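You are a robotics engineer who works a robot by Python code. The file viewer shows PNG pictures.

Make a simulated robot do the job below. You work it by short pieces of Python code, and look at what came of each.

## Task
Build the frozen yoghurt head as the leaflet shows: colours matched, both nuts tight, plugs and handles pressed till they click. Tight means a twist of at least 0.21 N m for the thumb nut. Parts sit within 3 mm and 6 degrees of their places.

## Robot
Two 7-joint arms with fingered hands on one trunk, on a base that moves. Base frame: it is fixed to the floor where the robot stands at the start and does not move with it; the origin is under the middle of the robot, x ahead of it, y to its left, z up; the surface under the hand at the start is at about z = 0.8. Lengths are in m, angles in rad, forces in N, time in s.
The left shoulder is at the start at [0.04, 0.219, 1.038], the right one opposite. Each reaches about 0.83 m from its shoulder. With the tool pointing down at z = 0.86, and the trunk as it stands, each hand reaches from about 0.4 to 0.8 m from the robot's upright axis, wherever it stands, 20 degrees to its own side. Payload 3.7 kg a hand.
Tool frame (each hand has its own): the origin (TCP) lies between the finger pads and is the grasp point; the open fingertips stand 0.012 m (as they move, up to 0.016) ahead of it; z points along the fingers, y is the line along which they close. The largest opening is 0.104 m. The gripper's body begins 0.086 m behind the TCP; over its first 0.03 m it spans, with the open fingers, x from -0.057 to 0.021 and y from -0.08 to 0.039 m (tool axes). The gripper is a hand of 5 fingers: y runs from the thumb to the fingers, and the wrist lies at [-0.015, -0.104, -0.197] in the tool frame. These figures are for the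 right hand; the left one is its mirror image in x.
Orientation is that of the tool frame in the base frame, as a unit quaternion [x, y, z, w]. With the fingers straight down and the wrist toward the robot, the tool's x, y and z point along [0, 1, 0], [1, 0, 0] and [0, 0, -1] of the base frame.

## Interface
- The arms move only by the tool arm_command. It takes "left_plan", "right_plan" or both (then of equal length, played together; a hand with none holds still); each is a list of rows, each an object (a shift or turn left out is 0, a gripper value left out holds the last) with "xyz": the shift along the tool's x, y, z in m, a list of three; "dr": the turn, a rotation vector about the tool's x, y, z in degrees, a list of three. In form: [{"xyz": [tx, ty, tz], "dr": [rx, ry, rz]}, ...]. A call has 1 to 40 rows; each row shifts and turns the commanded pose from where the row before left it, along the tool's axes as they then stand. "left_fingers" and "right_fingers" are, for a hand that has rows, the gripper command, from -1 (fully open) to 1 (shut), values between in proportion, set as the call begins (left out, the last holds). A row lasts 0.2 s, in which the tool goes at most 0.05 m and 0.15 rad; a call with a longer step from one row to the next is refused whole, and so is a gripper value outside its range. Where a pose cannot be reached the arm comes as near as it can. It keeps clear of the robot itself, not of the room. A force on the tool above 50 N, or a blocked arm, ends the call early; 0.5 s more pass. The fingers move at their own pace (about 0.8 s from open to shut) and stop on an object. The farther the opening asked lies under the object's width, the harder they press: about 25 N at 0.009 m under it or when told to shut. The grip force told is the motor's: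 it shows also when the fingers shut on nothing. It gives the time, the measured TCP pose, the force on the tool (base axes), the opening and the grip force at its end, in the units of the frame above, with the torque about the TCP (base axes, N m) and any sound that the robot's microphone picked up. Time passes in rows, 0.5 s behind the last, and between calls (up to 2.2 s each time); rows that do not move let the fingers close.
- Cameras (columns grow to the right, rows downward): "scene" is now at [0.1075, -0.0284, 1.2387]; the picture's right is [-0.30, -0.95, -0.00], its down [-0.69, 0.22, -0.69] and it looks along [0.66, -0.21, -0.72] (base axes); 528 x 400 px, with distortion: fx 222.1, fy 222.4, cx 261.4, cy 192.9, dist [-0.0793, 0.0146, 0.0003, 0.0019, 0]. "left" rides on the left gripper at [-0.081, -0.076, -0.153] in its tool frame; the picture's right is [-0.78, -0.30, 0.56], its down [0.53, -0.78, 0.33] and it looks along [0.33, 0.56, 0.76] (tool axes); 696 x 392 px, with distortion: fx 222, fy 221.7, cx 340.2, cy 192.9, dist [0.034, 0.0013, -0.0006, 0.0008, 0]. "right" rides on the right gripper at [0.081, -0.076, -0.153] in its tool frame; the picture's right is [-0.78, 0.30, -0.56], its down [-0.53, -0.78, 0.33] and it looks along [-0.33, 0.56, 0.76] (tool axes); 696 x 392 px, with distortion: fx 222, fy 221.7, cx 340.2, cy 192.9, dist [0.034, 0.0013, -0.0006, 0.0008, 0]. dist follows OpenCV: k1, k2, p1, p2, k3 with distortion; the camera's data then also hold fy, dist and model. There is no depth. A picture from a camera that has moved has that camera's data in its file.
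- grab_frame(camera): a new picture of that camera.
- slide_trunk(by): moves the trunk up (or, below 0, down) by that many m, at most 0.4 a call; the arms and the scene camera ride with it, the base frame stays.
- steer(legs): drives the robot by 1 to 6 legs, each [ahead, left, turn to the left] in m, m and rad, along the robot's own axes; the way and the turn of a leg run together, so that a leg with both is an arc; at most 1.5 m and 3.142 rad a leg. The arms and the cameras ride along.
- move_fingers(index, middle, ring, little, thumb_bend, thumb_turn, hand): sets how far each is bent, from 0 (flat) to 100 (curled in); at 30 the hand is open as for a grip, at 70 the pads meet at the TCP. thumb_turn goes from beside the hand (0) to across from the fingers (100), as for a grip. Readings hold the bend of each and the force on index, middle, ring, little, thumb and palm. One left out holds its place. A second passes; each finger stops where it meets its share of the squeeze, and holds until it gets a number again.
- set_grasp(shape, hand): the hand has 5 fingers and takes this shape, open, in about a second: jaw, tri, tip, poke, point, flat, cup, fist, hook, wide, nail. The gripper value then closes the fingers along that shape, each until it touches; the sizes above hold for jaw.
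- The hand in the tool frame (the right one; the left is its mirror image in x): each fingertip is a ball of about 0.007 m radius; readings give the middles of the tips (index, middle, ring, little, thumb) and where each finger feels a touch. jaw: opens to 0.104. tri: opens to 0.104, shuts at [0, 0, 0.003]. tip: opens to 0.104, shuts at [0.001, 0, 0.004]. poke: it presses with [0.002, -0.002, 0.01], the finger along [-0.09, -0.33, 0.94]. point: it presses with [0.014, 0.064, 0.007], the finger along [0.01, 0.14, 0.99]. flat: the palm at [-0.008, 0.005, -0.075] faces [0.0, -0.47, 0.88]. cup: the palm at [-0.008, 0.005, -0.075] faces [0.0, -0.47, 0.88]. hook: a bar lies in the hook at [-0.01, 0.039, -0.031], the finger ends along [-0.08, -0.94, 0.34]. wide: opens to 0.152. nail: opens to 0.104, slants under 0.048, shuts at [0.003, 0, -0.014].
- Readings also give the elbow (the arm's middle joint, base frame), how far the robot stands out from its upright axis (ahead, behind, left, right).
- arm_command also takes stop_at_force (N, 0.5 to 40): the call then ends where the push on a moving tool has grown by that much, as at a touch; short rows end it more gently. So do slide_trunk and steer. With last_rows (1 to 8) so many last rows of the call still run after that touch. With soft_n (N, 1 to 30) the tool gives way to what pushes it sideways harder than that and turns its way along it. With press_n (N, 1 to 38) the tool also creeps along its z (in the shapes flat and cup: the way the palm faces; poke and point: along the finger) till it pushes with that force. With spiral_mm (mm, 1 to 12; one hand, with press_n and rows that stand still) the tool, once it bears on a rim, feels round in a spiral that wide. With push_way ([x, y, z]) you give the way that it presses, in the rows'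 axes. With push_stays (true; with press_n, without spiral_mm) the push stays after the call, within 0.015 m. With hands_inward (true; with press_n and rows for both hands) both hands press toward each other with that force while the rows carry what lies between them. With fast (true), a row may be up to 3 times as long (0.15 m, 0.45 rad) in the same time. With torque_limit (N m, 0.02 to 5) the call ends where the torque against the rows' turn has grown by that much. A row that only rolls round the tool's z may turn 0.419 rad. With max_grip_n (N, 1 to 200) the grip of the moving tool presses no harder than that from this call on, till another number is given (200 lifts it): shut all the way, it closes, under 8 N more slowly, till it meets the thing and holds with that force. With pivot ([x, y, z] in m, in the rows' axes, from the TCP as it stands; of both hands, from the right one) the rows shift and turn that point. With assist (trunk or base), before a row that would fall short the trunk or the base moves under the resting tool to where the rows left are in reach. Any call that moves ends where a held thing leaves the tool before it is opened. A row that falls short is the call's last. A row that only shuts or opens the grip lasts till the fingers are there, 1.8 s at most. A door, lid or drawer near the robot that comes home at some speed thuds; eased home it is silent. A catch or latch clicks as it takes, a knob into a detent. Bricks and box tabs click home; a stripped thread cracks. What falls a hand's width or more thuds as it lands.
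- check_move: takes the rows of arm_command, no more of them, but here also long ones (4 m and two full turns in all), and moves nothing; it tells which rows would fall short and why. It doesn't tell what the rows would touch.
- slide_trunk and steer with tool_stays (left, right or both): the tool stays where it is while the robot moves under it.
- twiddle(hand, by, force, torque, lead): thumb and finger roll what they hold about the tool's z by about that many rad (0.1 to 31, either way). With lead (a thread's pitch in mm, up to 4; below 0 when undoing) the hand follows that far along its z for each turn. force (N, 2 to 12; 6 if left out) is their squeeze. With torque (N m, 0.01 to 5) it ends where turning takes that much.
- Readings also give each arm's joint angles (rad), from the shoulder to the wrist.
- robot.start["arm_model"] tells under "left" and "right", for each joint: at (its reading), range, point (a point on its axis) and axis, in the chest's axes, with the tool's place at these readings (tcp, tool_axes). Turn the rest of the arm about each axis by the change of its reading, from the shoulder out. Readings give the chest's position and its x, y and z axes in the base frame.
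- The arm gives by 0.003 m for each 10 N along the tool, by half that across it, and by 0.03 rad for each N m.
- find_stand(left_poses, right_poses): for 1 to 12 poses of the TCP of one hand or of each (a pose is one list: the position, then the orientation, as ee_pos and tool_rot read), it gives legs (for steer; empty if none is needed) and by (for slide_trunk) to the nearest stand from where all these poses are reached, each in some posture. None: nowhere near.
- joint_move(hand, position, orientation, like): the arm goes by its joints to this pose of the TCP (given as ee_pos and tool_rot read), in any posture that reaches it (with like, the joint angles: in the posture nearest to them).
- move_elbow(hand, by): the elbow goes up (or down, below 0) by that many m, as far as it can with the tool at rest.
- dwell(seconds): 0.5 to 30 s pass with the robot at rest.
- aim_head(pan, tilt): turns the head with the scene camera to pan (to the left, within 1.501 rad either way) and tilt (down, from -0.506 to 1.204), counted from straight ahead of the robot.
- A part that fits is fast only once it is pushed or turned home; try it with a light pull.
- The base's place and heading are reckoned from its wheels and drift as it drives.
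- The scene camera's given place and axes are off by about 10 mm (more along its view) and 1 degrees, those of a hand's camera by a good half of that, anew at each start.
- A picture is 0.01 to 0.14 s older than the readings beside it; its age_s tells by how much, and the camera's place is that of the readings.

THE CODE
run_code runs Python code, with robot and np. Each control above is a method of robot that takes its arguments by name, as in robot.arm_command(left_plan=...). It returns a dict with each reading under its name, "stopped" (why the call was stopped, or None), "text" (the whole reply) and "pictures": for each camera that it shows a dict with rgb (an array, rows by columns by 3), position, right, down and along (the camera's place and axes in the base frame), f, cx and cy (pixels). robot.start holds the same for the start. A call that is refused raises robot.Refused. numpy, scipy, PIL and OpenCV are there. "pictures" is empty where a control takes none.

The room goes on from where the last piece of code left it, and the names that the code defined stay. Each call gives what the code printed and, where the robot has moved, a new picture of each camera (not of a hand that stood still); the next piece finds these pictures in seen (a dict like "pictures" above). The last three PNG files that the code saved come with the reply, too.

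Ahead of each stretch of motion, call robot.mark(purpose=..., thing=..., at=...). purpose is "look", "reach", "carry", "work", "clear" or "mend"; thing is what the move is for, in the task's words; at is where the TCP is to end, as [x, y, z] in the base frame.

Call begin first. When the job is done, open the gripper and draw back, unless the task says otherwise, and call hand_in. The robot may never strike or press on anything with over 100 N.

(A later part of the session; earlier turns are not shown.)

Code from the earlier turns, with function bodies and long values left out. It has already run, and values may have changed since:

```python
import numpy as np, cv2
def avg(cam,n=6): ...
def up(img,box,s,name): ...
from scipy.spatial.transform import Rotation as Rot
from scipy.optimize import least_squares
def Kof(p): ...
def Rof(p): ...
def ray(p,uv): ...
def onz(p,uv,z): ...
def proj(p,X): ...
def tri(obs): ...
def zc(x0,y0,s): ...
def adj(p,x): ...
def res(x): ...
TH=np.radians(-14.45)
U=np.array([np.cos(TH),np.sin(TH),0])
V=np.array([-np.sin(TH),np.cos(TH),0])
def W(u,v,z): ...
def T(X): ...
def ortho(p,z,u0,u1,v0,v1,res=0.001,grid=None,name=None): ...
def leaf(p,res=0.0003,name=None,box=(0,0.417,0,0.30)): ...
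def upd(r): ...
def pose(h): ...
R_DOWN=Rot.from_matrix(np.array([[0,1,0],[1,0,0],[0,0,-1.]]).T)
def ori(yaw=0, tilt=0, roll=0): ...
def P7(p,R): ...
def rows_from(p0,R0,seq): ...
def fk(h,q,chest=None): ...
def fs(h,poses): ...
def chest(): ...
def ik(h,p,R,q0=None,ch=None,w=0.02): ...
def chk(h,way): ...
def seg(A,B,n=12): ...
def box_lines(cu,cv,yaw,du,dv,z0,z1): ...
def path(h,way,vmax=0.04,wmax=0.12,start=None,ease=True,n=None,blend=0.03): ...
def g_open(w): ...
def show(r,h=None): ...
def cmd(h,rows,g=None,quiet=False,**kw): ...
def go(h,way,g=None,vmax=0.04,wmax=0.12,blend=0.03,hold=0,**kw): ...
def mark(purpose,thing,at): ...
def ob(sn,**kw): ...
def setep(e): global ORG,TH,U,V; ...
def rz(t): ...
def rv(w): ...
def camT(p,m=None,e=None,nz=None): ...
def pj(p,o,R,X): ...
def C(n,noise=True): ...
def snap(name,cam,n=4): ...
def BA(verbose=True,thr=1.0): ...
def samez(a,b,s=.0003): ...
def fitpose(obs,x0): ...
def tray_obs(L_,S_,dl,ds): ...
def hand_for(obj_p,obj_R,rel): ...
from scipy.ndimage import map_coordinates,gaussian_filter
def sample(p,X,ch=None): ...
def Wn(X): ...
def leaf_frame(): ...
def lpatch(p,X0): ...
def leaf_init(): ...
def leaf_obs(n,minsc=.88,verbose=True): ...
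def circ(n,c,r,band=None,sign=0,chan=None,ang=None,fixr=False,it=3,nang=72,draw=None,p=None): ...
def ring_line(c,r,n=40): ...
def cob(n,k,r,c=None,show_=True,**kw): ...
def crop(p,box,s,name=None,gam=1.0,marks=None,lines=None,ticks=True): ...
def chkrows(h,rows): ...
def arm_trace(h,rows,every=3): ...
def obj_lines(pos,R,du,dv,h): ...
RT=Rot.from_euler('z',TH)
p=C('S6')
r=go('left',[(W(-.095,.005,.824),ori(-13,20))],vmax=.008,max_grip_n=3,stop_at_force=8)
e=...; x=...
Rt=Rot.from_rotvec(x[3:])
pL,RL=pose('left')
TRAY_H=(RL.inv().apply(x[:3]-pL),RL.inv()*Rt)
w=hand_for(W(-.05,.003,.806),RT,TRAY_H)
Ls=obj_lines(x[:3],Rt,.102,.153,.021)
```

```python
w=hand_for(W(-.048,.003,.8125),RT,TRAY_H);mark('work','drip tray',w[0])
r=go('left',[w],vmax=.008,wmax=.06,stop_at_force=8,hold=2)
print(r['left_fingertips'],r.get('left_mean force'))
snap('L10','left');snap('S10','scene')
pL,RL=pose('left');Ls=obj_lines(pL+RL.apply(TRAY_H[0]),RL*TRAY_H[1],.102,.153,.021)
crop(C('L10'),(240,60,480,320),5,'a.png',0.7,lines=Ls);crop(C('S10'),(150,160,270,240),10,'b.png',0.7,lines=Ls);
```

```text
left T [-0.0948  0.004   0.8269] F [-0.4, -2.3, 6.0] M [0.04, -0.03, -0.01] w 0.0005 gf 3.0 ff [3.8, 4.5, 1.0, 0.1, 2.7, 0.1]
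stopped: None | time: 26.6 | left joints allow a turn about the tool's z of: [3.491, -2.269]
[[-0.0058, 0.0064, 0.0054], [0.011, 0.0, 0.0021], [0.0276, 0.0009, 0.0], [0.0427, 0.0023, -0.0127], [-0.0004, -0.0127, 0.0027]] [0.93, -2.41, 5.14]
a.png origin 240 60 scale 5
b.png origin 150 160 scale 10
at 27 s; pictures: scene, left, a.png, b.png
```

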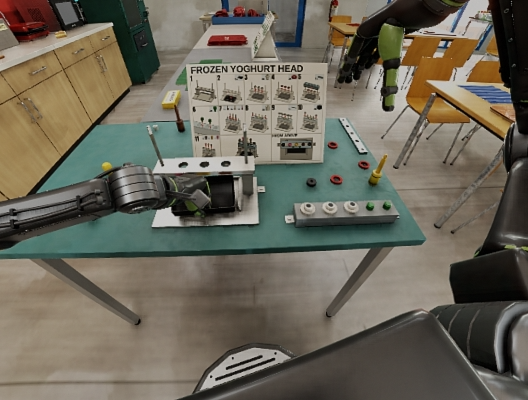

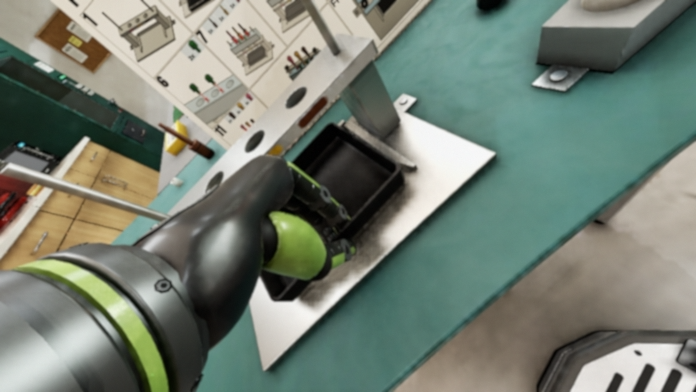

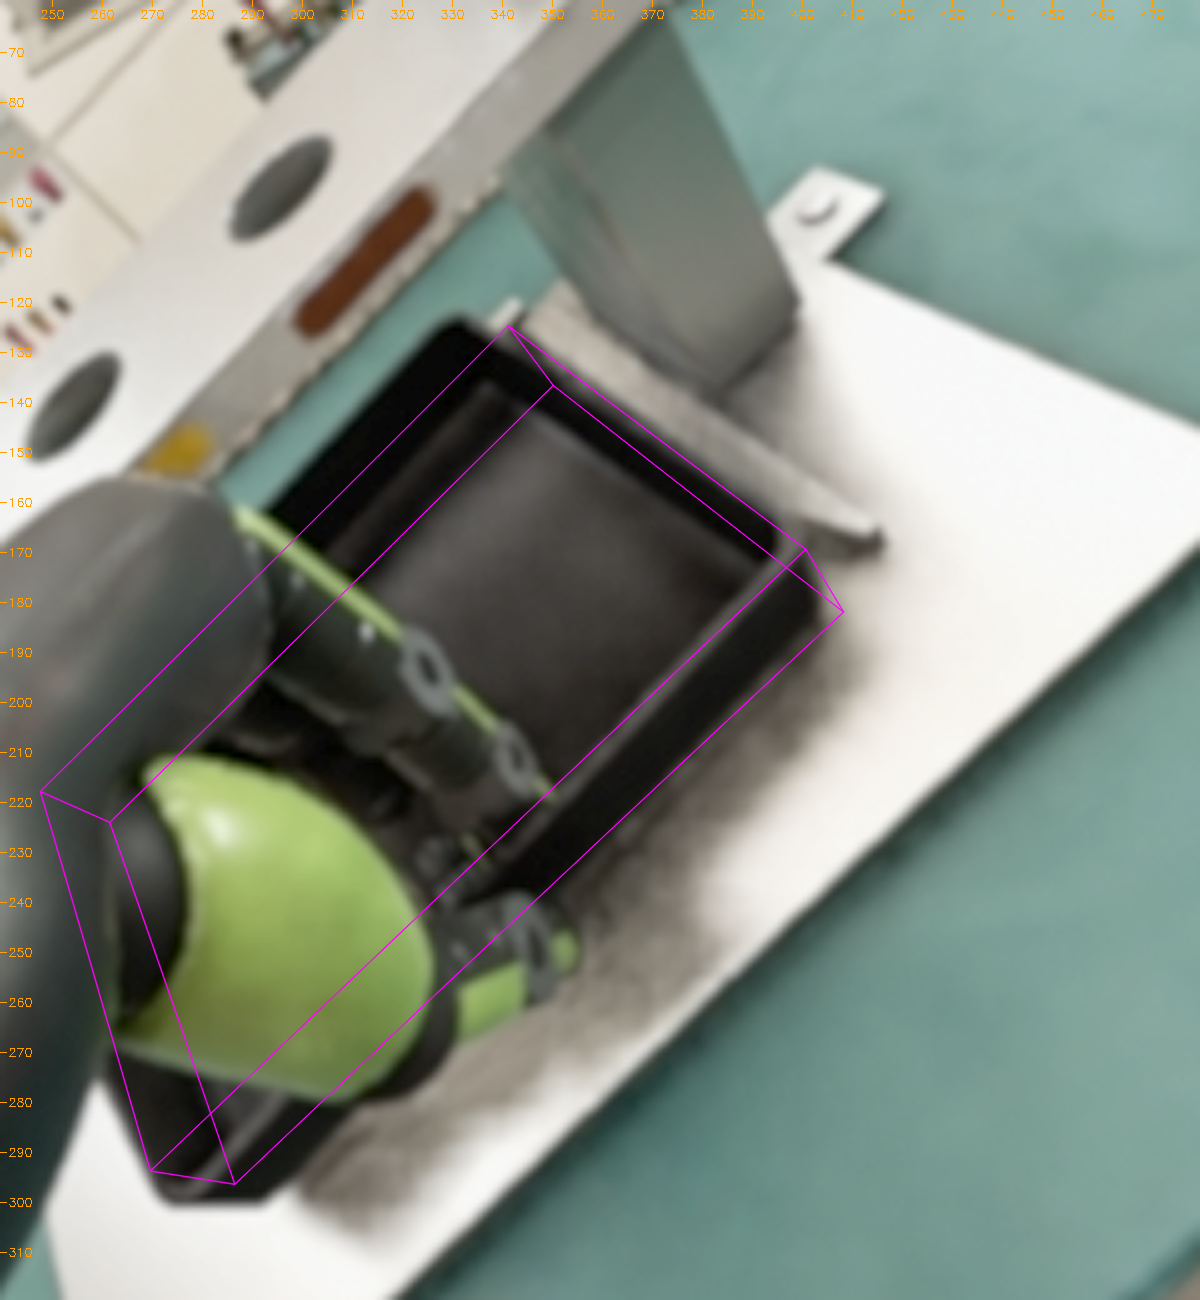

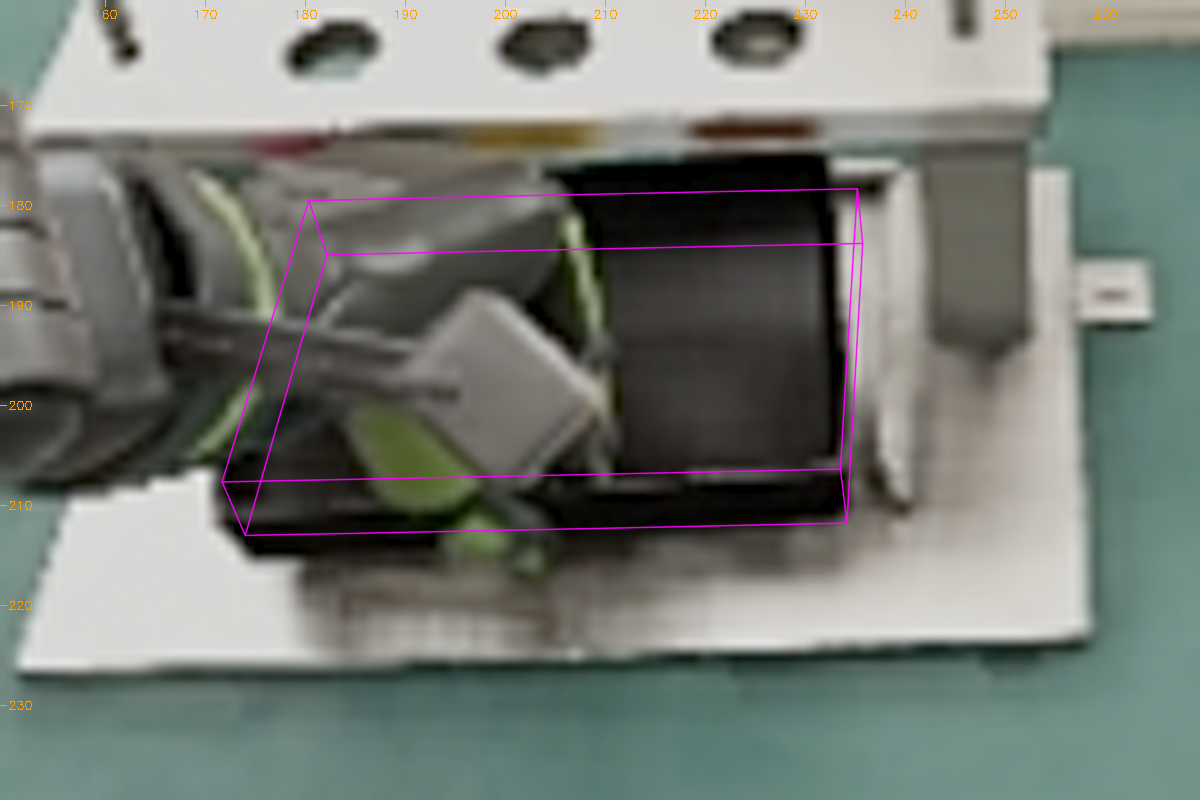

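```python
from scipy.spatial import ConvexHull
def silfit(model,x0,sig,views,rng=(4,3,2,1.5,1.5),step=2.0,mask=None,minag=3,verbose=True):
    """model(x)->list of (points in base frame, channel weights, sign[, hidden-by]); views: list of corrected cameras"""
    x=np.array(x0,float);x0=x.copy();sig=np.array(sig,float);cams=[(p,np.array(p['position']),Rof(p)) for p in views]
    for rg in rng:
        parts=model(x);E=[]
        for vi,(p,o,R) in enumerate(cams):
            uvs=[pj(p,o,R,pt[0]) for pt in parts];hulls=[ConvexHull(u) for u in uvs];H,Wd=p['rgb'].shape[:2]
            for pi,(pt,uv,hl) in enumerate(zip(parts,uvs,hulls)):
                if pt[1] is None: continue
                if len(pt)>3 and pt[3] is not None and vi not in pt[3]: continue
                g=p['rgb'].astype(float)@np.array(pt[1],float);vs=hl.vertices;nx=np.roll(vs,-1);ln=np.linalg.norm(uv[nx]-uv[vs],axis=1);cs=np.r_[0,np.cumsum(ln)]
                ss=np.arange(0,cs[-1],step);k=np.searchsorted(cs,ss,side='right')-1;t=(ss-cs[k])/ln[k];A,B=vs[k],nx[k]
                X=pt[0][A]*(1-t[:,None])+pt[0][B]*t[:,None];q=pj(p,o,R,X);d=(uv[B]-uv[A])/ln[k][:,None];nn=np.c_[d[:,1],-d[:,0]]
                ok=(q[:,0]>5)&(q[:,0]<Wd-6)&(q[:,1]>5)&(q[:,1]<H-6)
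                for pj_,h2 in enumerate(hulls):
                    if pj_!=pi: ok&=(q@h2.equations[:,:2].T+h2.equations[:,2]).max(1)>1.0
                m=p.get('mask')
                if m is not None: ok&=~m[np.clip(q[:,1].round().astype(int),0,H-1),np.clip(q[:,0].round().astype(int),0,Wd-1)]
                if not ok.any(): continue
                A,B,t,q,nn=A[ok],B[ok],t[ok],q[ok],nn[ok];rs=np.arange(-rg-1,rg+1.01,.125);S=q[:,None,:]+nn[:,None,:]*rs[None,:,None]
                v=map_coordinates(g,[S[...,1],S[...,0]],order=3,mode='nearest');dg=gaussian_filter(v,(0,3),order=(0,1),mode='nearest')*8;dg=np.abs(dg) if pt[2]==0 else dg*pt[2]
                i=dg[:,8:-8].argmax(1)+8;b=dg[np.arange(len(i)),i];gd=(i>8)&(i<len(rs)-9)&(b>minag)
                if gd.any(): E.append((vi,pi,A[gd],B[gd],t[gd],q[gd]+nn[gd]*rs[i[gd],None],nn[gd],np.sqrt(np.minimum(b[gd]/15,1))))
        def f(x):
            parts=model(x);r=[]
            for vi,pi,A,B,t,q,nn,w in E:
                p,o,R=cams[vi];P_=parts[pi][0];r.append(w*((pj(p,o,R,P_[A]*(1-t[:,None])+P_[B]*t[:,None])-q)*nn).sum(1)/.4)
            r=np.concatenate(r);r=np.sign(r)*np.sqrt(np.log1p(r*r))
            return np.r_[r,(x-x0)/sig]
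        s=least_squares(f,x,x_scale=sig);x=s.x
    try: sd=np.sqrt(np.diag(np.linalg.inv(s.jac.T@s.jac)))
    except Exception: sd=x*0
    if verbose: print('fit',x,'\n  sd',sd,'pts',len(s.fun)-len(x),'inl',int((np.abs(s.fun[:-len(x)])<1).sum()))
    return x
def hull_lines(p,parts):
    L=[]
    for pt in parts:
        vs=ConvexHull(proj(p,pt[0])).vertices;P_=pt[0][np.r_[vs,vs[0]]];L.append(np.concatenate([seg(P_[i],P_[i+1],4) for i in range(len(P_)-1)]))
    return L
def rbox(du,dv,z,rc):
    a=np.linspace(0,np.pi/2,5);return np.array([[su*(du/2-rc+rc*np.cos(t)),sv*(dv/2-rc+rc*np.sin(t)),z] for su in(1,-1) for sv in(1,-1) for t in a])
GREY=(1/3,1/3,1/3)
def tray_pts(c,R,du,dv,h,tap): return Wn(np.array(c)+R.apply(np.r_[rbox(du,dv,h,.005),rbox(du-2*tap,dv-2*tap,0,.005)]))
def hm(n,poly):
    p=C(n);m=np.zeros(p['rgb'].shape[:2],np.uint8)
    for pl in poly: cv2.fillPoly(m,[np.array(pl,np.int32)],1)
    p['mask']=m>0;return p
HANDL=[(0,392),(0,150),(285,148),(345,195),(367,250),(362,280),(320,298),(255,280),(215,392)]
m1=lambda x:[(tray_pts((x[0],x[1],x[2]),Rot.from_euler('z',x[3]),*x[4:8]),GREY,1)]
xa=silfit(m1,[.22,.232,.80,.36,.104,.154,.021,.001],[.005,.005,.001,.05,.005,.005,.004,.002],[C('R0'),C('S0'),C('L0'),hm('L1',[HANDL])])
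DIM=xa[4:8]
m2=lambda x:[(tray_pts(x[:3],Rot.from_euler('ZYX',x[3:6]),*DIM),GREY,1)]
HS=[(150,165),(204,165),(213,200),(210,220),(190,220),(182,206),(150,206)]
vw=[hm('L10',[[(0,392),(0,150),(292,150),(355,215),(362,250),(340,272),(310,285),(260,272),(215,392)]]),hm('S10',[HS,[(150,160),(260,160),(260,177),(150,177)]])]
xb=silfit(m2,[-.045,.009,.818,.08,-.15,0],[.01,.01,.01,.1,.1,.1],vw,rng=(6,4,3,2,1.5));print(np.degrees(xb[3:]))
Rt=Rot.from_euler('ZYX',xb[3:]);print([np.round(xb[:3]+Rt.apply([a_*DIM[0]/2,b_*DIM[1]/2,0]),4) for a_,b_ in((1,1),(1,-1),(-1,1),(-1,-1))])
crop(vw[0],(240,100,440,320),5,'a.png',0.7,lines=hull_lines(vw[0],m2(xb)));crop(vw[1],(150,160,270,240),10,'b.png',0.7,lines=hull_lines(vw[1],m2(xb)));
crop(C('R6'),(40,0,245,200),6,'c.png',1.3,lines=box_lines(-.018,.003,0,DIM[0],DIM[1],.805,.805));
```

```text
fit [0.2172 0.2321 0.7992 0.3628 0.1063 0.1557 0.0245 0.0006] 
  sd [0.0003 0.0002 0.0003 0.0016 0.0006 0.0003 0.0006 0.0002] pts 384 inl 349
fit [-0.0452  0.0073  0.8185  0.0943 -0.1165  0.042 ] 
  sd [0.0001 0.0001 0.0001 0.0034 0.0045 0.0066] pts 146 inl 125
[ 5.4013 -6.6722  2.4038]
[array([-0.0003,  0.0897,  0.8279]), array([ 0.015 , -0.0651,  0.8215]), array([-0.1055,  0.0797,  0.8156]), array([-0.0901, -0.075 ,  0.8091])]
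a.png origin 240 100 scale 5
b.png origin 150 160 scale 10
c.png origin 40 0 scale 6
at 27 s; pictures: a.png, b.png, c.png
```

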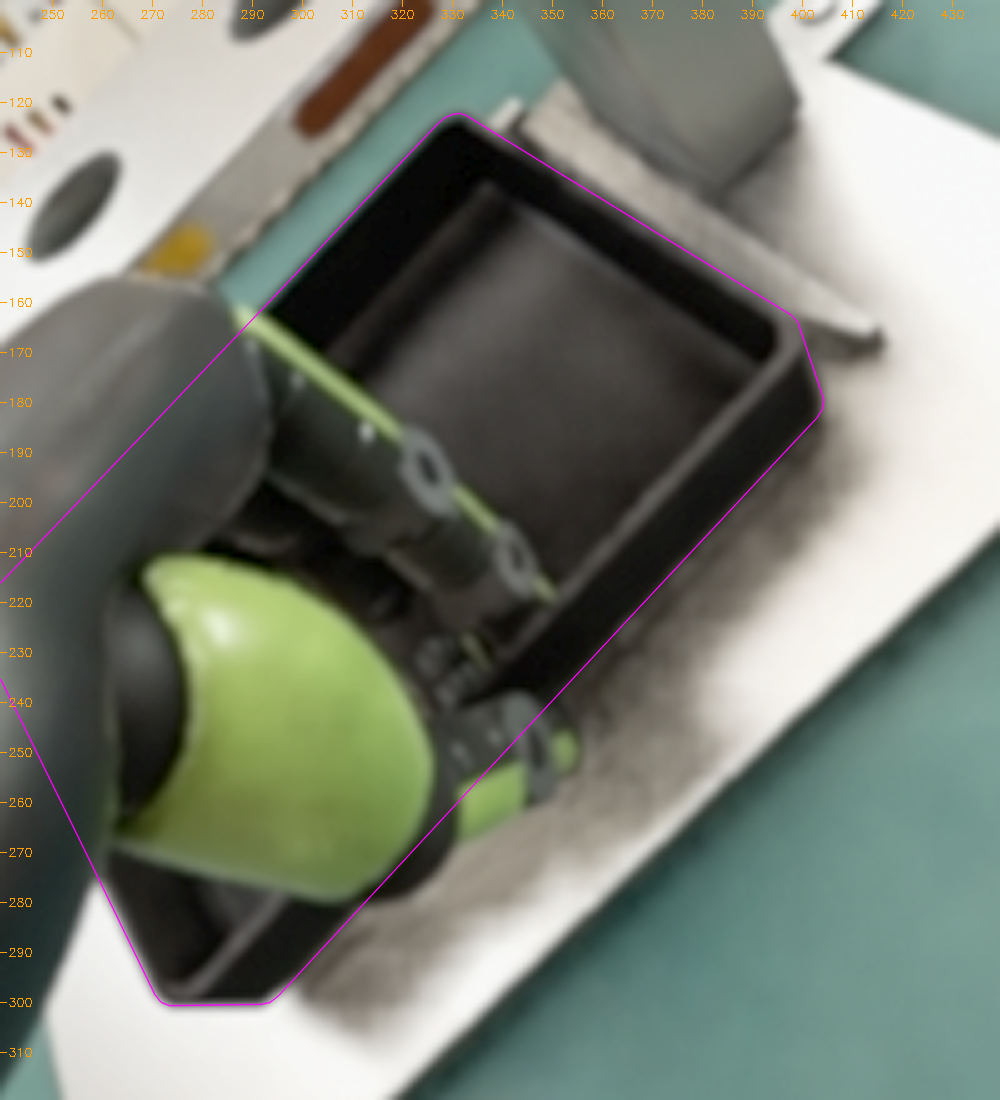

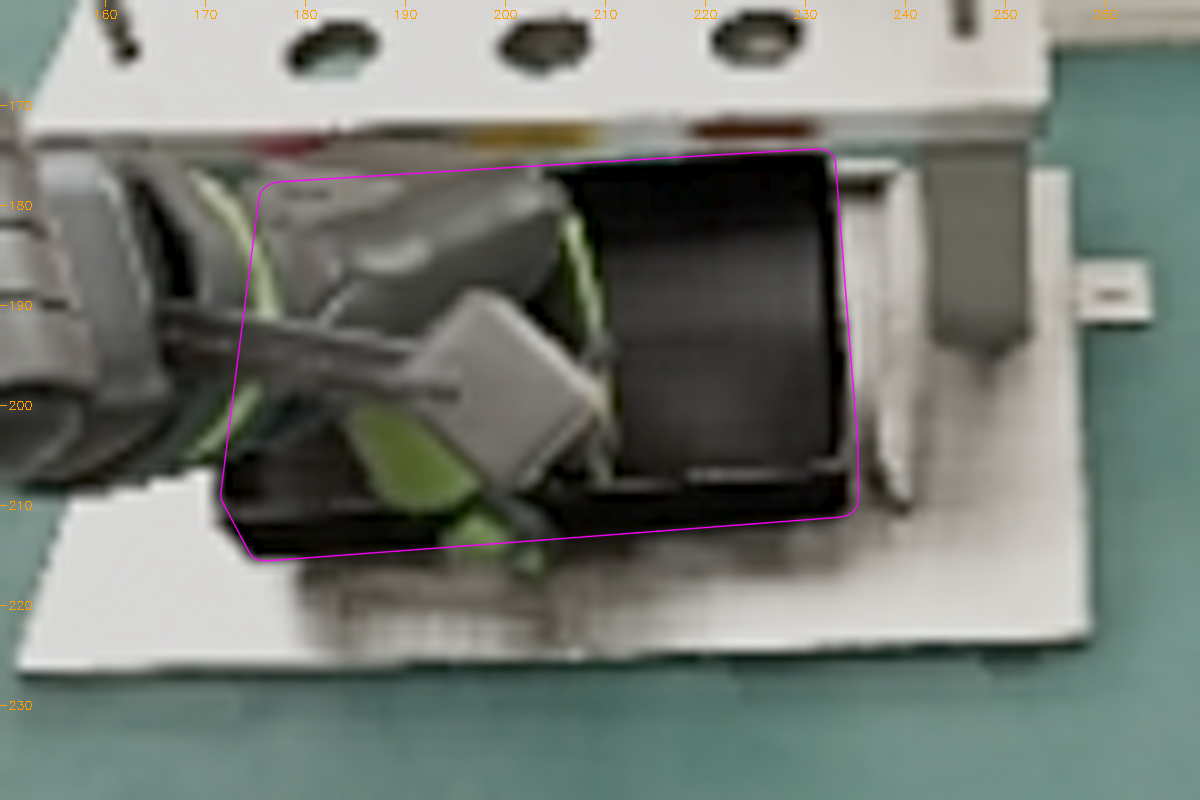

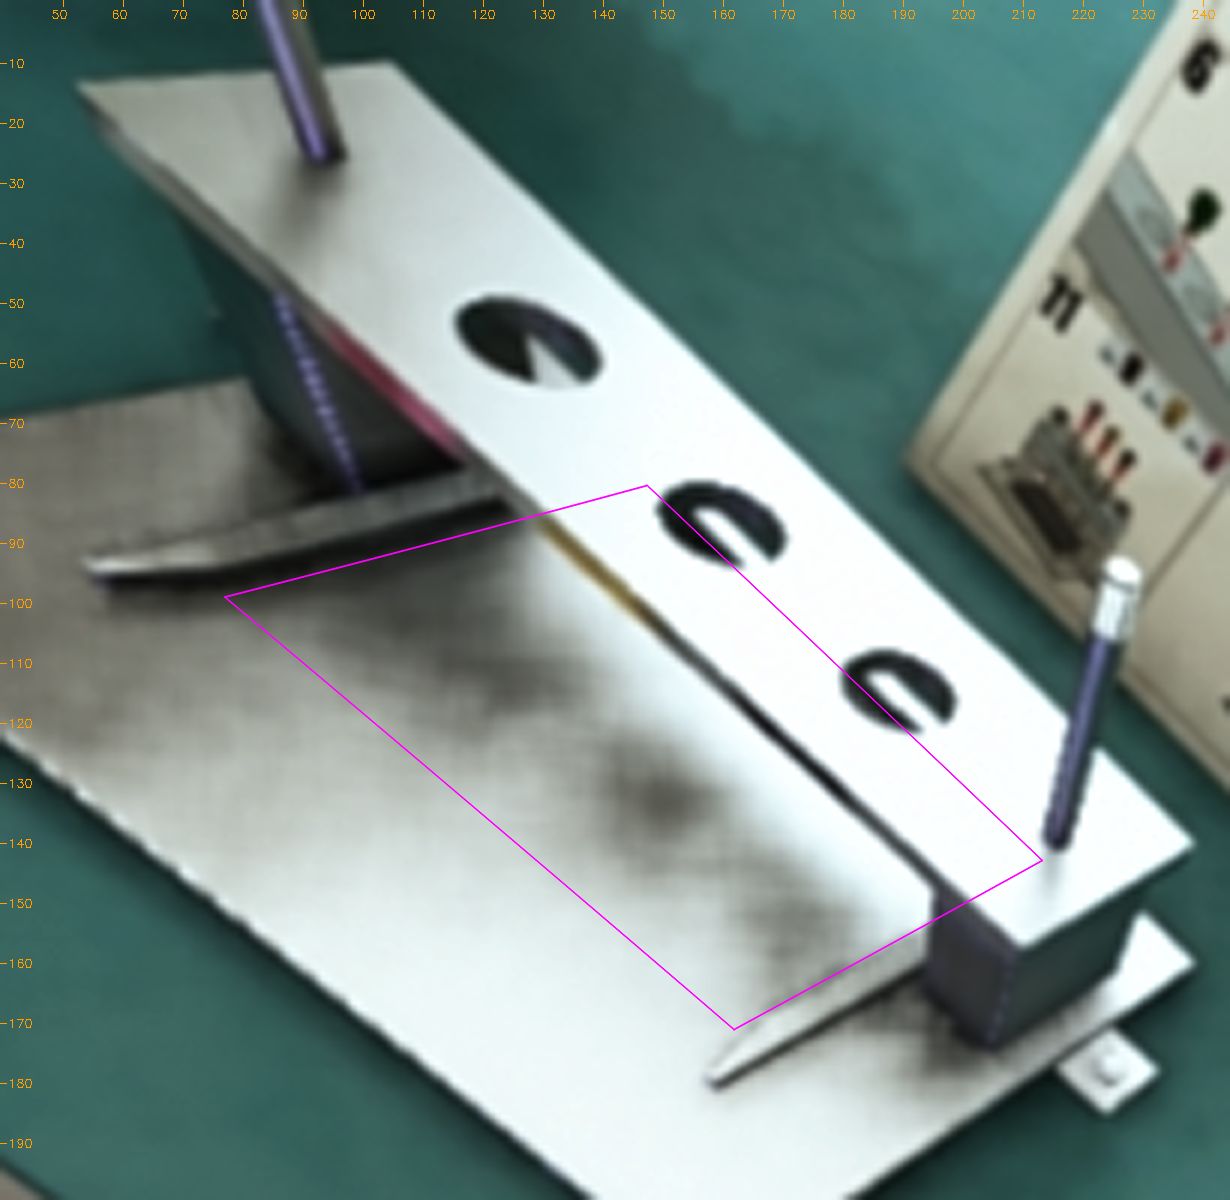

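```python
pL,RL=pose('left');TRAY_H=(RL.inv().apply(W(*xb[:3])-pL),RL.inv()*RT*Rot.from_euler('ZYX',xb[3:]))
w0=hand_for(W(-.056,.006,.8195),RT*Rot.from_euler('ZYX',[3,-6,2],degrees=True),TRAY_H)
w1=hand_for(W(-.136,.003,.812),RT*Rot.from_euler('ZYX',[0,0,0],degrees=True),TRAY_H)
w2=hand_for(W(-.136,.003,.8065),RT*Rot.from_euler('ZYX',[0,1.5,0],degrees=True),TRAY_H)
print(T(w2[0]),(Rot.from_euler('z',-TH)*w2[1]*R_DOWN.inv()).as_euler('ZYX',degrees=True))
mark('mend','drip tray',w2[0])
r=go('left',[w0,w1,w2],vmax=.012,wmax=.06,blend=.005,max_grip_n=8,hold=2)
print(r.get('left_mean force'))
snap('L11','left');snap('S11','scene')
pL,RL=pose('left');x0=np.r_[T(pL+RL.apply(TRAY_H[0])),(RT.inv()*RL*TRAY_H[1]).as_euler('ZYX')]
HL2=[(0,392),(0,150),(292,150),(355,215),(362,250),(340,272),(310,285),(260,272),(215,392)]
vw=[hm('L11',[HL2]),C('S11')]
xb=silfit(m2,x0,[.01,.01,.01,.1,.1,.1],vw,rng=(7,5,3,2,1.5));print(np.degrees(xb[3:]))
Rt=Rot.from_euler('ZYX',xb[3:]);print([np.round(xb[:3]+Rt.apply([a_*DIM[0]/2,b_*DIM[1]/2,0]),4) for a_,b_ in((1,1),(1,-1),(-1,1),(-1,-1))])
crop(vw[0],(240,80,460,320),5,'a.png',0.7,lines=hull_lines(vw[0],m2(xb)));crop(vw[1],(150,170,270,260),10,'b.png',0.7,lines=hull_lines(vw[1],m2(xb)));
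```

```text
[-0.184   0.0049  0.8218] [-22.1247   1.1299  -9.7422]
left T [-0.1846  0.0065  0.8194] F [0.4, 0.3, 1.2] M [0.08, -0.11, -0.03] w 0.0001 gf 8.2 ff [3.3, 5.7, 2.6, 0.0, 8.1, 0.1]
stopped: None | time: 28.9 | left joints allow a turn about the tool's z of: [3.665, -2.094]
[0.05, -0.22, 0.96]
fit [-0.1349  0.0006  0.8074 -0.104  -0.1141  0.0287] 
  sd [0.0001 0.0001 0.0001 0.0027 0.0049 0.0059] pts 174 inl 141
[-5.9576 -6.5388  1.6432]
[array([-0.0745,  0.0725,  0.8157]), array([-0.0901, -0.0823,  0.8113]), array([-0.1796,  0.0835,  0.8036]), array([-0.1952, -0.0713,  0.7992])]
a.png origin 240 80 scale 5
b.png origin 150 170 scale 10
at 29 s; pictures: scene, left, a.png, b.png
```

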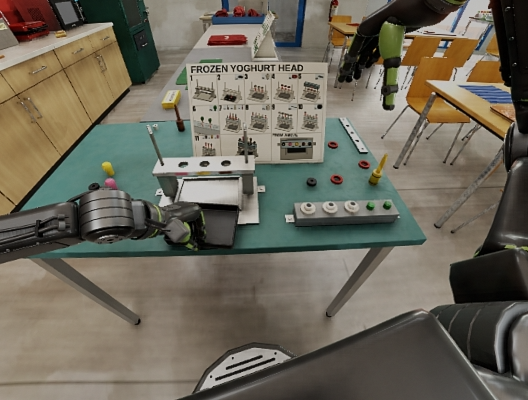

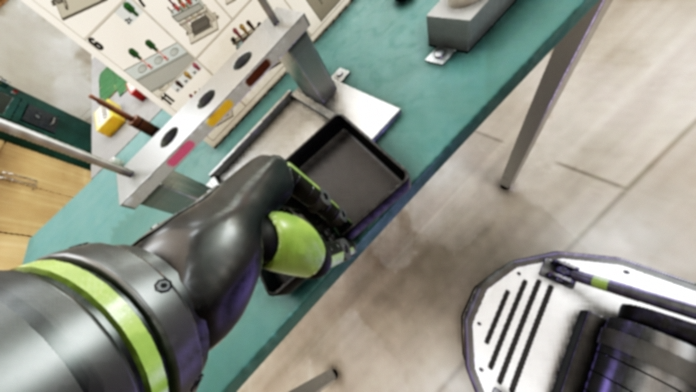

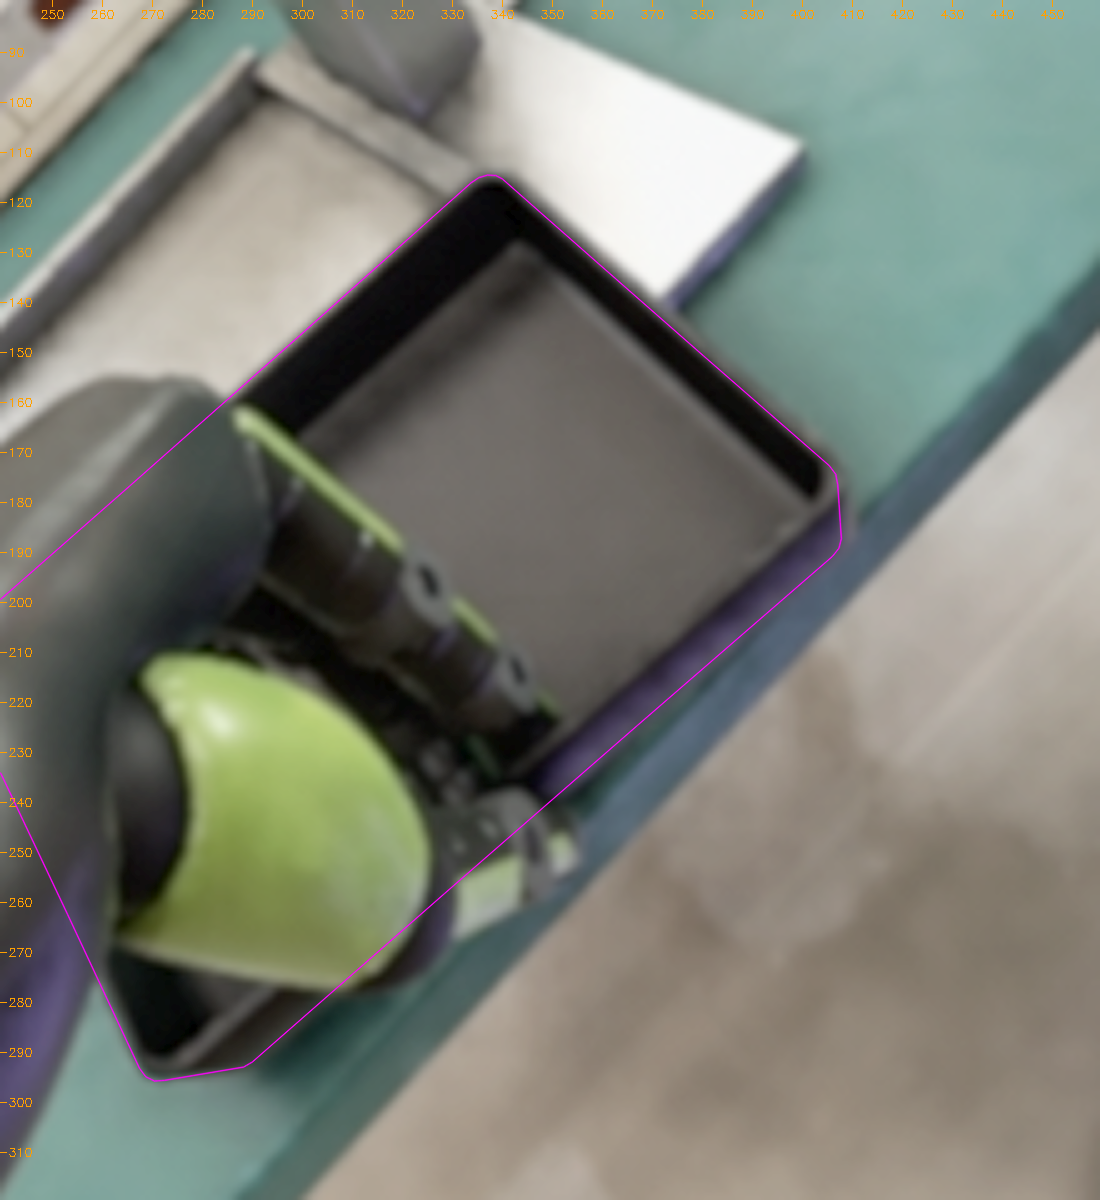

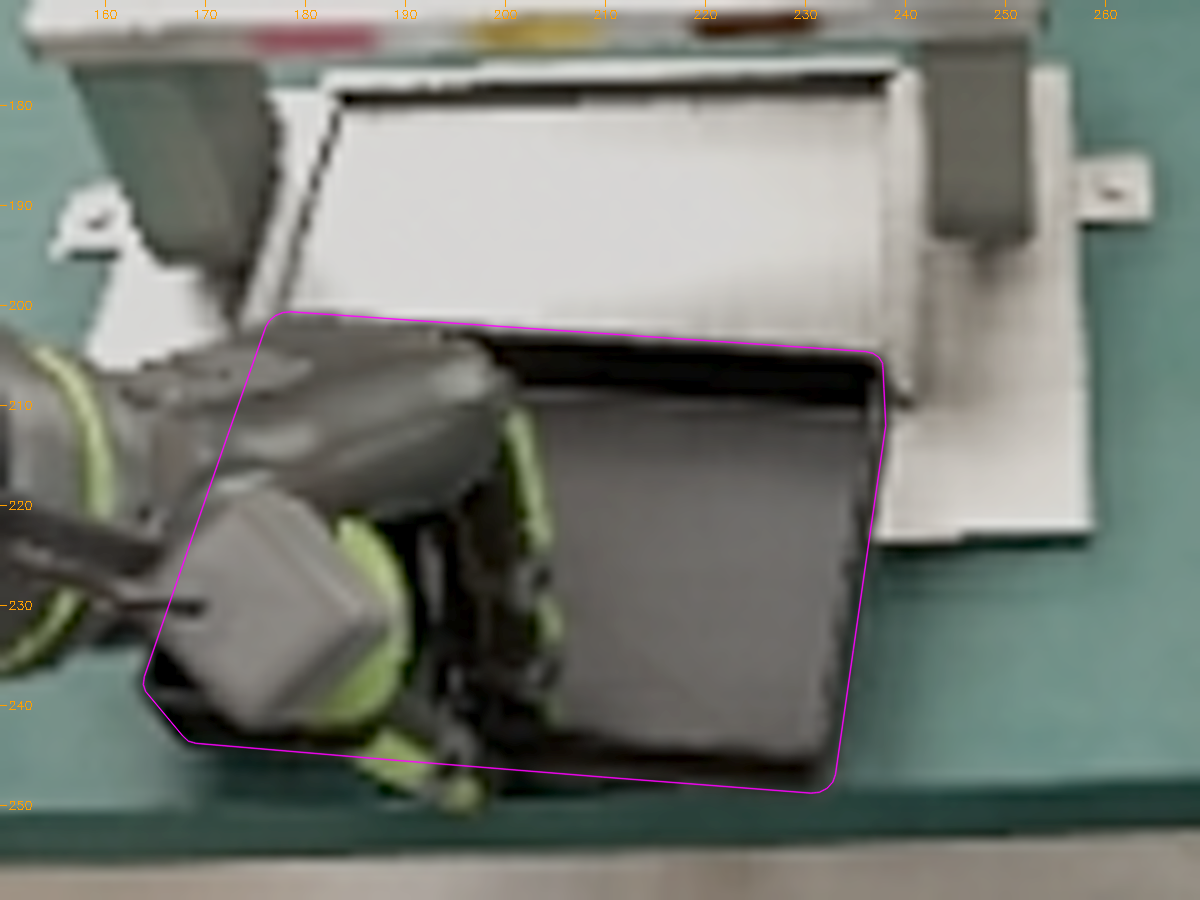

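```python
def tray_now(nl,ns,x0=None,rng=(7,5,3,2,1.5),maskS=None):
    global TRAY_H,xb
    snap(nl,'left');snap(ns,'scene')
    pL,RL=pose('left')
    if x0 is None: x0=np.r_[T(pL+RL.apply(TRAY_H[0])),(RT.inv()*RL*TRAY_H[1]).as_euler('ZYX')]
    vw=[hm(nl,[HL2]),hm(ns,maskS or [])]
    xb=silfit(m2,x0,[.01,.01,.01,.1,.1,.1],vw,rng=rng);print(np.degrees(xb[3:]))
    Rt=Rot.from_euler('ZYX',xb[3:]);print([np.round(xb[:3]+Rt.apply([a_*DIM[0]/2,b_*DIM[1]/2,0]),4) for a_,b_ in((1,1),(1,-1),(-1,1),(-1,-1))])
    crop(vw[0],(240,80,460,320),5,'a.png',0.7,lines=hull_lines(vw[0],m2(xb)));crop(vw[1],(150,165,270,255),10,'b.png',0.7,lines=hull_lines(vw[1],m2(xb)))
    TRAY_H=(RL.inv().apply(W(*xb[:3])-pL),RL.inv()*RT*Rt)
pL,RL=pose('left');TRAY_H=(RL.inv().apply(W(*xb[:3])-pL),RL.inv()*RT*Rot.from_euler('ZYX',xb[3:]))
E_=RT*Rot.from_euler('ZYX',[0,1,0],degrees=True)
w1=hand_for(W(-.138,.003,.8065),E_,TRAY_H);w2=hand_for(W(-.126,.003,.8065),E_,TRAY_H)
print(T(w2[0]),(Rot.from_euler('z',-TH)*w2[1]*R_DOWN.inv()).as_euler('ZYX',degrees=True))
mark('carry','drip tray',w2[0])
r=go('left',[w1,w2],vmax=.006,wmax=.05,blend=.003,hold=2,stop_at_force=6);print(r.get('left_mean force'))
tray_now('L12','S12')
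```

```text
[-0.1741  0.0043  0.8249] [-16.2357   8.0793 -13.3164]
left T [-0.1743  0.0028  0.8237] F [-0.8, 0.2, 1.4] M [0.08, -0.07, 0.08] w 0.0001 gf 8.1 ff [3.0, 7.1, 3.7, 0.1, 7.7, 0.0]
stopped: None | time: 31.0 | left joints allow a turn about the tool's z of: [3.491, -2.793]
[-0.78, 0.3, 1.17]
fit [-0.1276  0.0012  0.8093 -0.0132  0.0035 -0.0001] 
  sd [0.0001 0.0001 0.0001 0.0027 0.0048 0.0068] pts 177 inl 144
[-0.7569  0.2018 -0.0047]
[array([-0.0734,  0.0783,  0.8091]), array([-0.0754, -0.0773,  0.8091]), array([-0.1797,  0.0797,  0.8095]), array([-0.1818, -0.0759,  0.8095])]
a.png origin 240 80 scale 5
b.png origin 150 165 scale 10
at 31 s; pictures: scene, left, a.png, b.png
```

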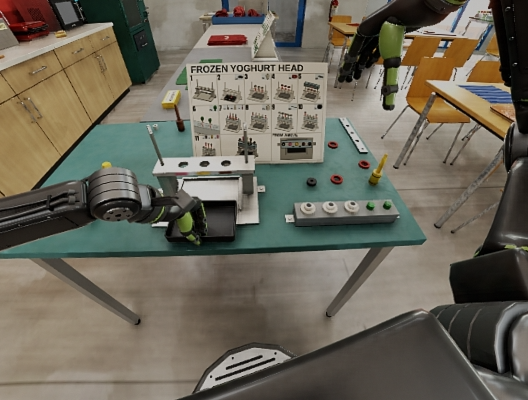

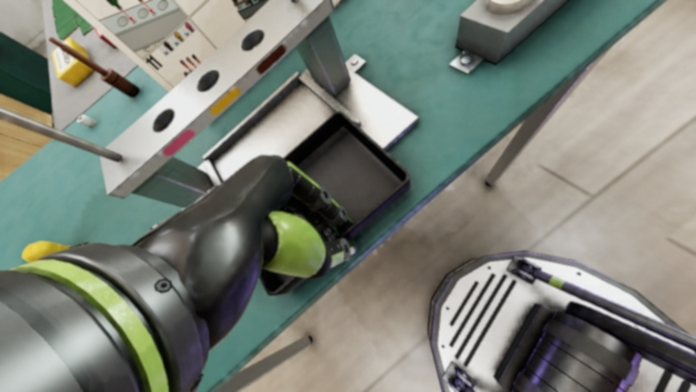

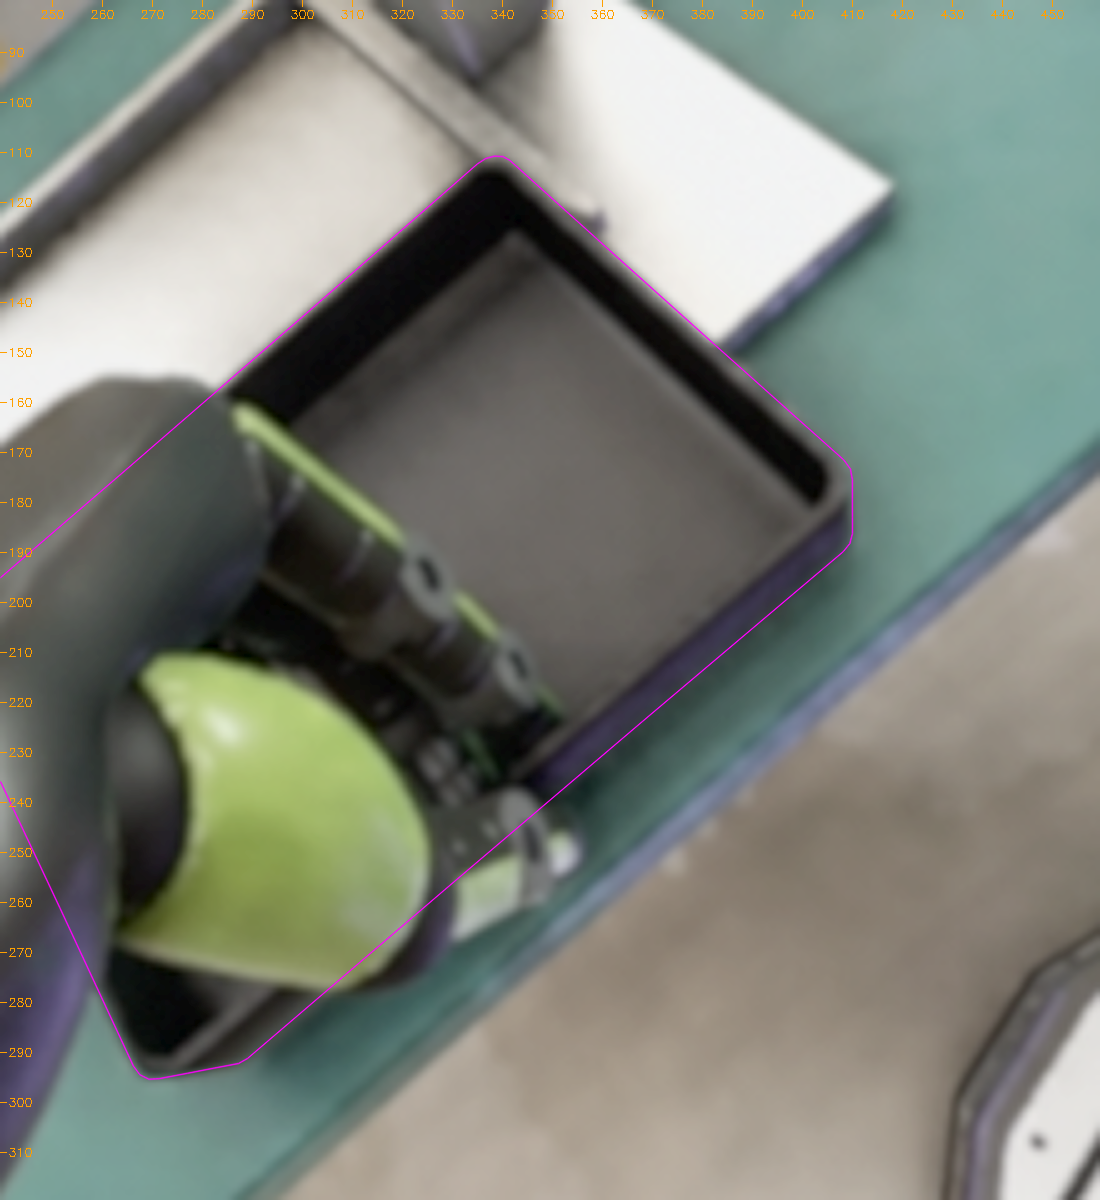

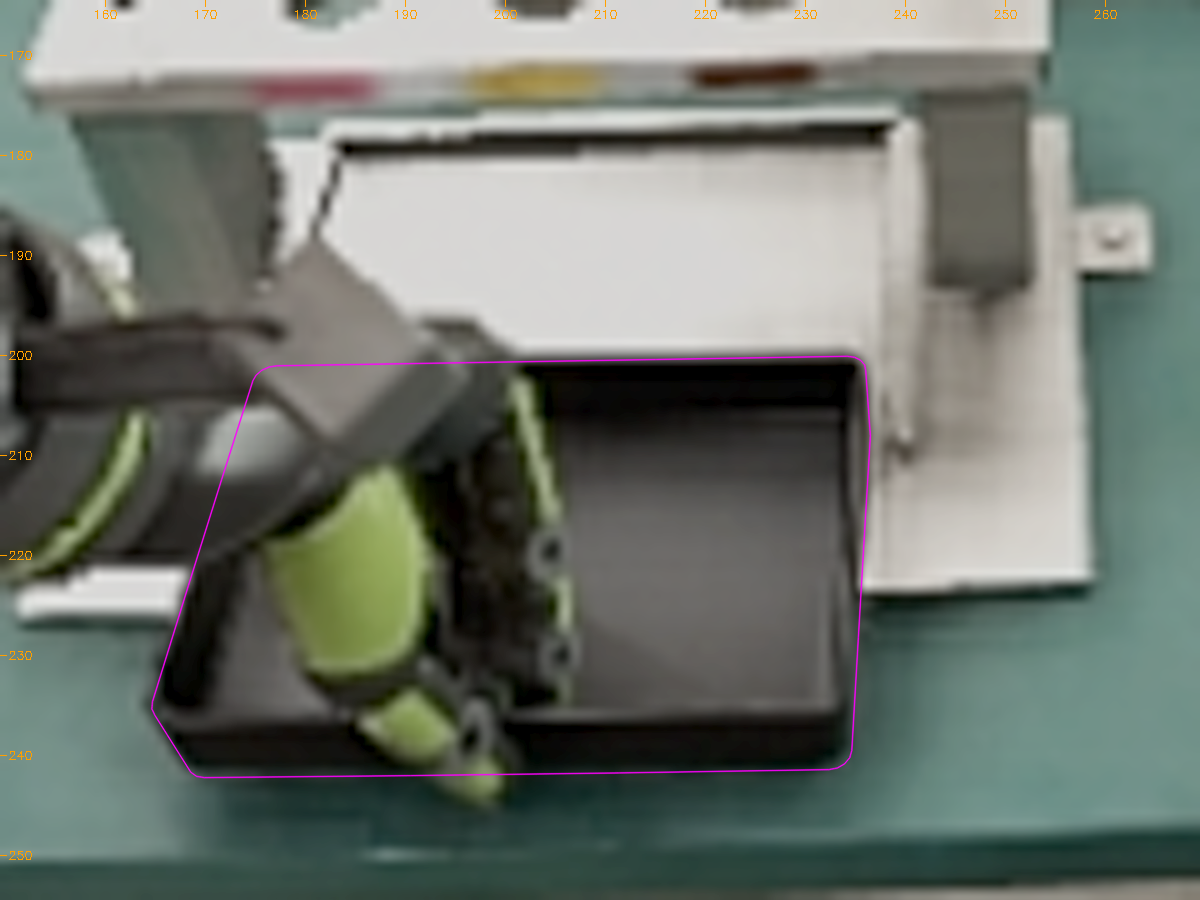

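```python
pL,RL=pose('left');mark('work','drip tray',W(-.066,.003,.828))
r=go('left',[(pL+.04*U+.0015*V,RL)],vmax=.01,stop_at_force=6)
if not r['stopped']:
    pL,RL=pose('left');t=T(pL)
    r=go('left',[(W(t[0]+.002,t[1],.825),RL),(W(-.10,.003,.828),ori(-6,20)),(W(-.085,.003,.828),ori(-4,25)),(W(-.058,.003,.828),ori(-4,25))],g=g_open(.016),vmax=.008,wmax=.09,blend=.004,stop_at_force=5)
print(r['left_fingertips'])
tray_now('L13','S13',x0=[-.019,.003,.808,0,0,0],rng=(4,3,2,1.5),maskS=[[(150,160),(260,160),(260,177),(150,177)],[(150,165),(208,165),(213,200),(210,220),(150,220)]])
```

```text
left T [-0.1348  0.0046  0.8233] F [-1.9, 0.4, 3.1] M [0.14, -0.09, 0.03] w 0.0001 gf 8.0 ff [2.7, 5.9, 5.3, 0.0, 8.0, 0.0]
stopped: None | time: 33.1 | left joints allow a turn about the tool's z of: [3.316, -2.793]
left T [-0.0686  0.0023  0.829 ] F [-3.0, 0.2, 0.1] M [0.0, 0.06, 0.0] w 0.0177 gf 0.0 ff [0.0, 0.0, 0.0, 0.1, 2.4, 0.0]
stopped: stopped in row 14 (left hand): the force on the tool changed by as much as was asked; the commanded pose now lies on the row's line, as far along as the tool got | time: 36.9 | left joints allow a turn about the tool's z of: [1.222, -1.745] | stopped in row 14 (left hand): the force on the tool changed by as much as was asked; the commanded pose now lies on the row's line, as far along as the tool got
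[[-0.0061, 0.0154, 0.004], [0.011, 0.0148, 0.0043], [0.0275, 0.016, 0.0006], [0.0431, 0.0167, -0.0126], [-0.0004, -0.0185, 0.0022]]
fit [-0.0242  0.001   0.8133  0.0176 -0.0458  0.0063] 
  sd [0.0003 0.0001 0.0002 0.0033 0.0031 0.0034] pts 123 inl 96
[ 1.0064 -2.6253  0.3584]
[array([0.0275, 0.0797, 0.8162]), array([ 0.0302, -0.0759,  0.8153]), array([-0.0787,  0.0779,  0.8114]), array([-0.076 , -0.0778,  0.8104])]
a.png origin 240 80 scale 5
b.png origin 150 165 scale 10
at 37 s; pictures: scene, left, a.png, b.png
```

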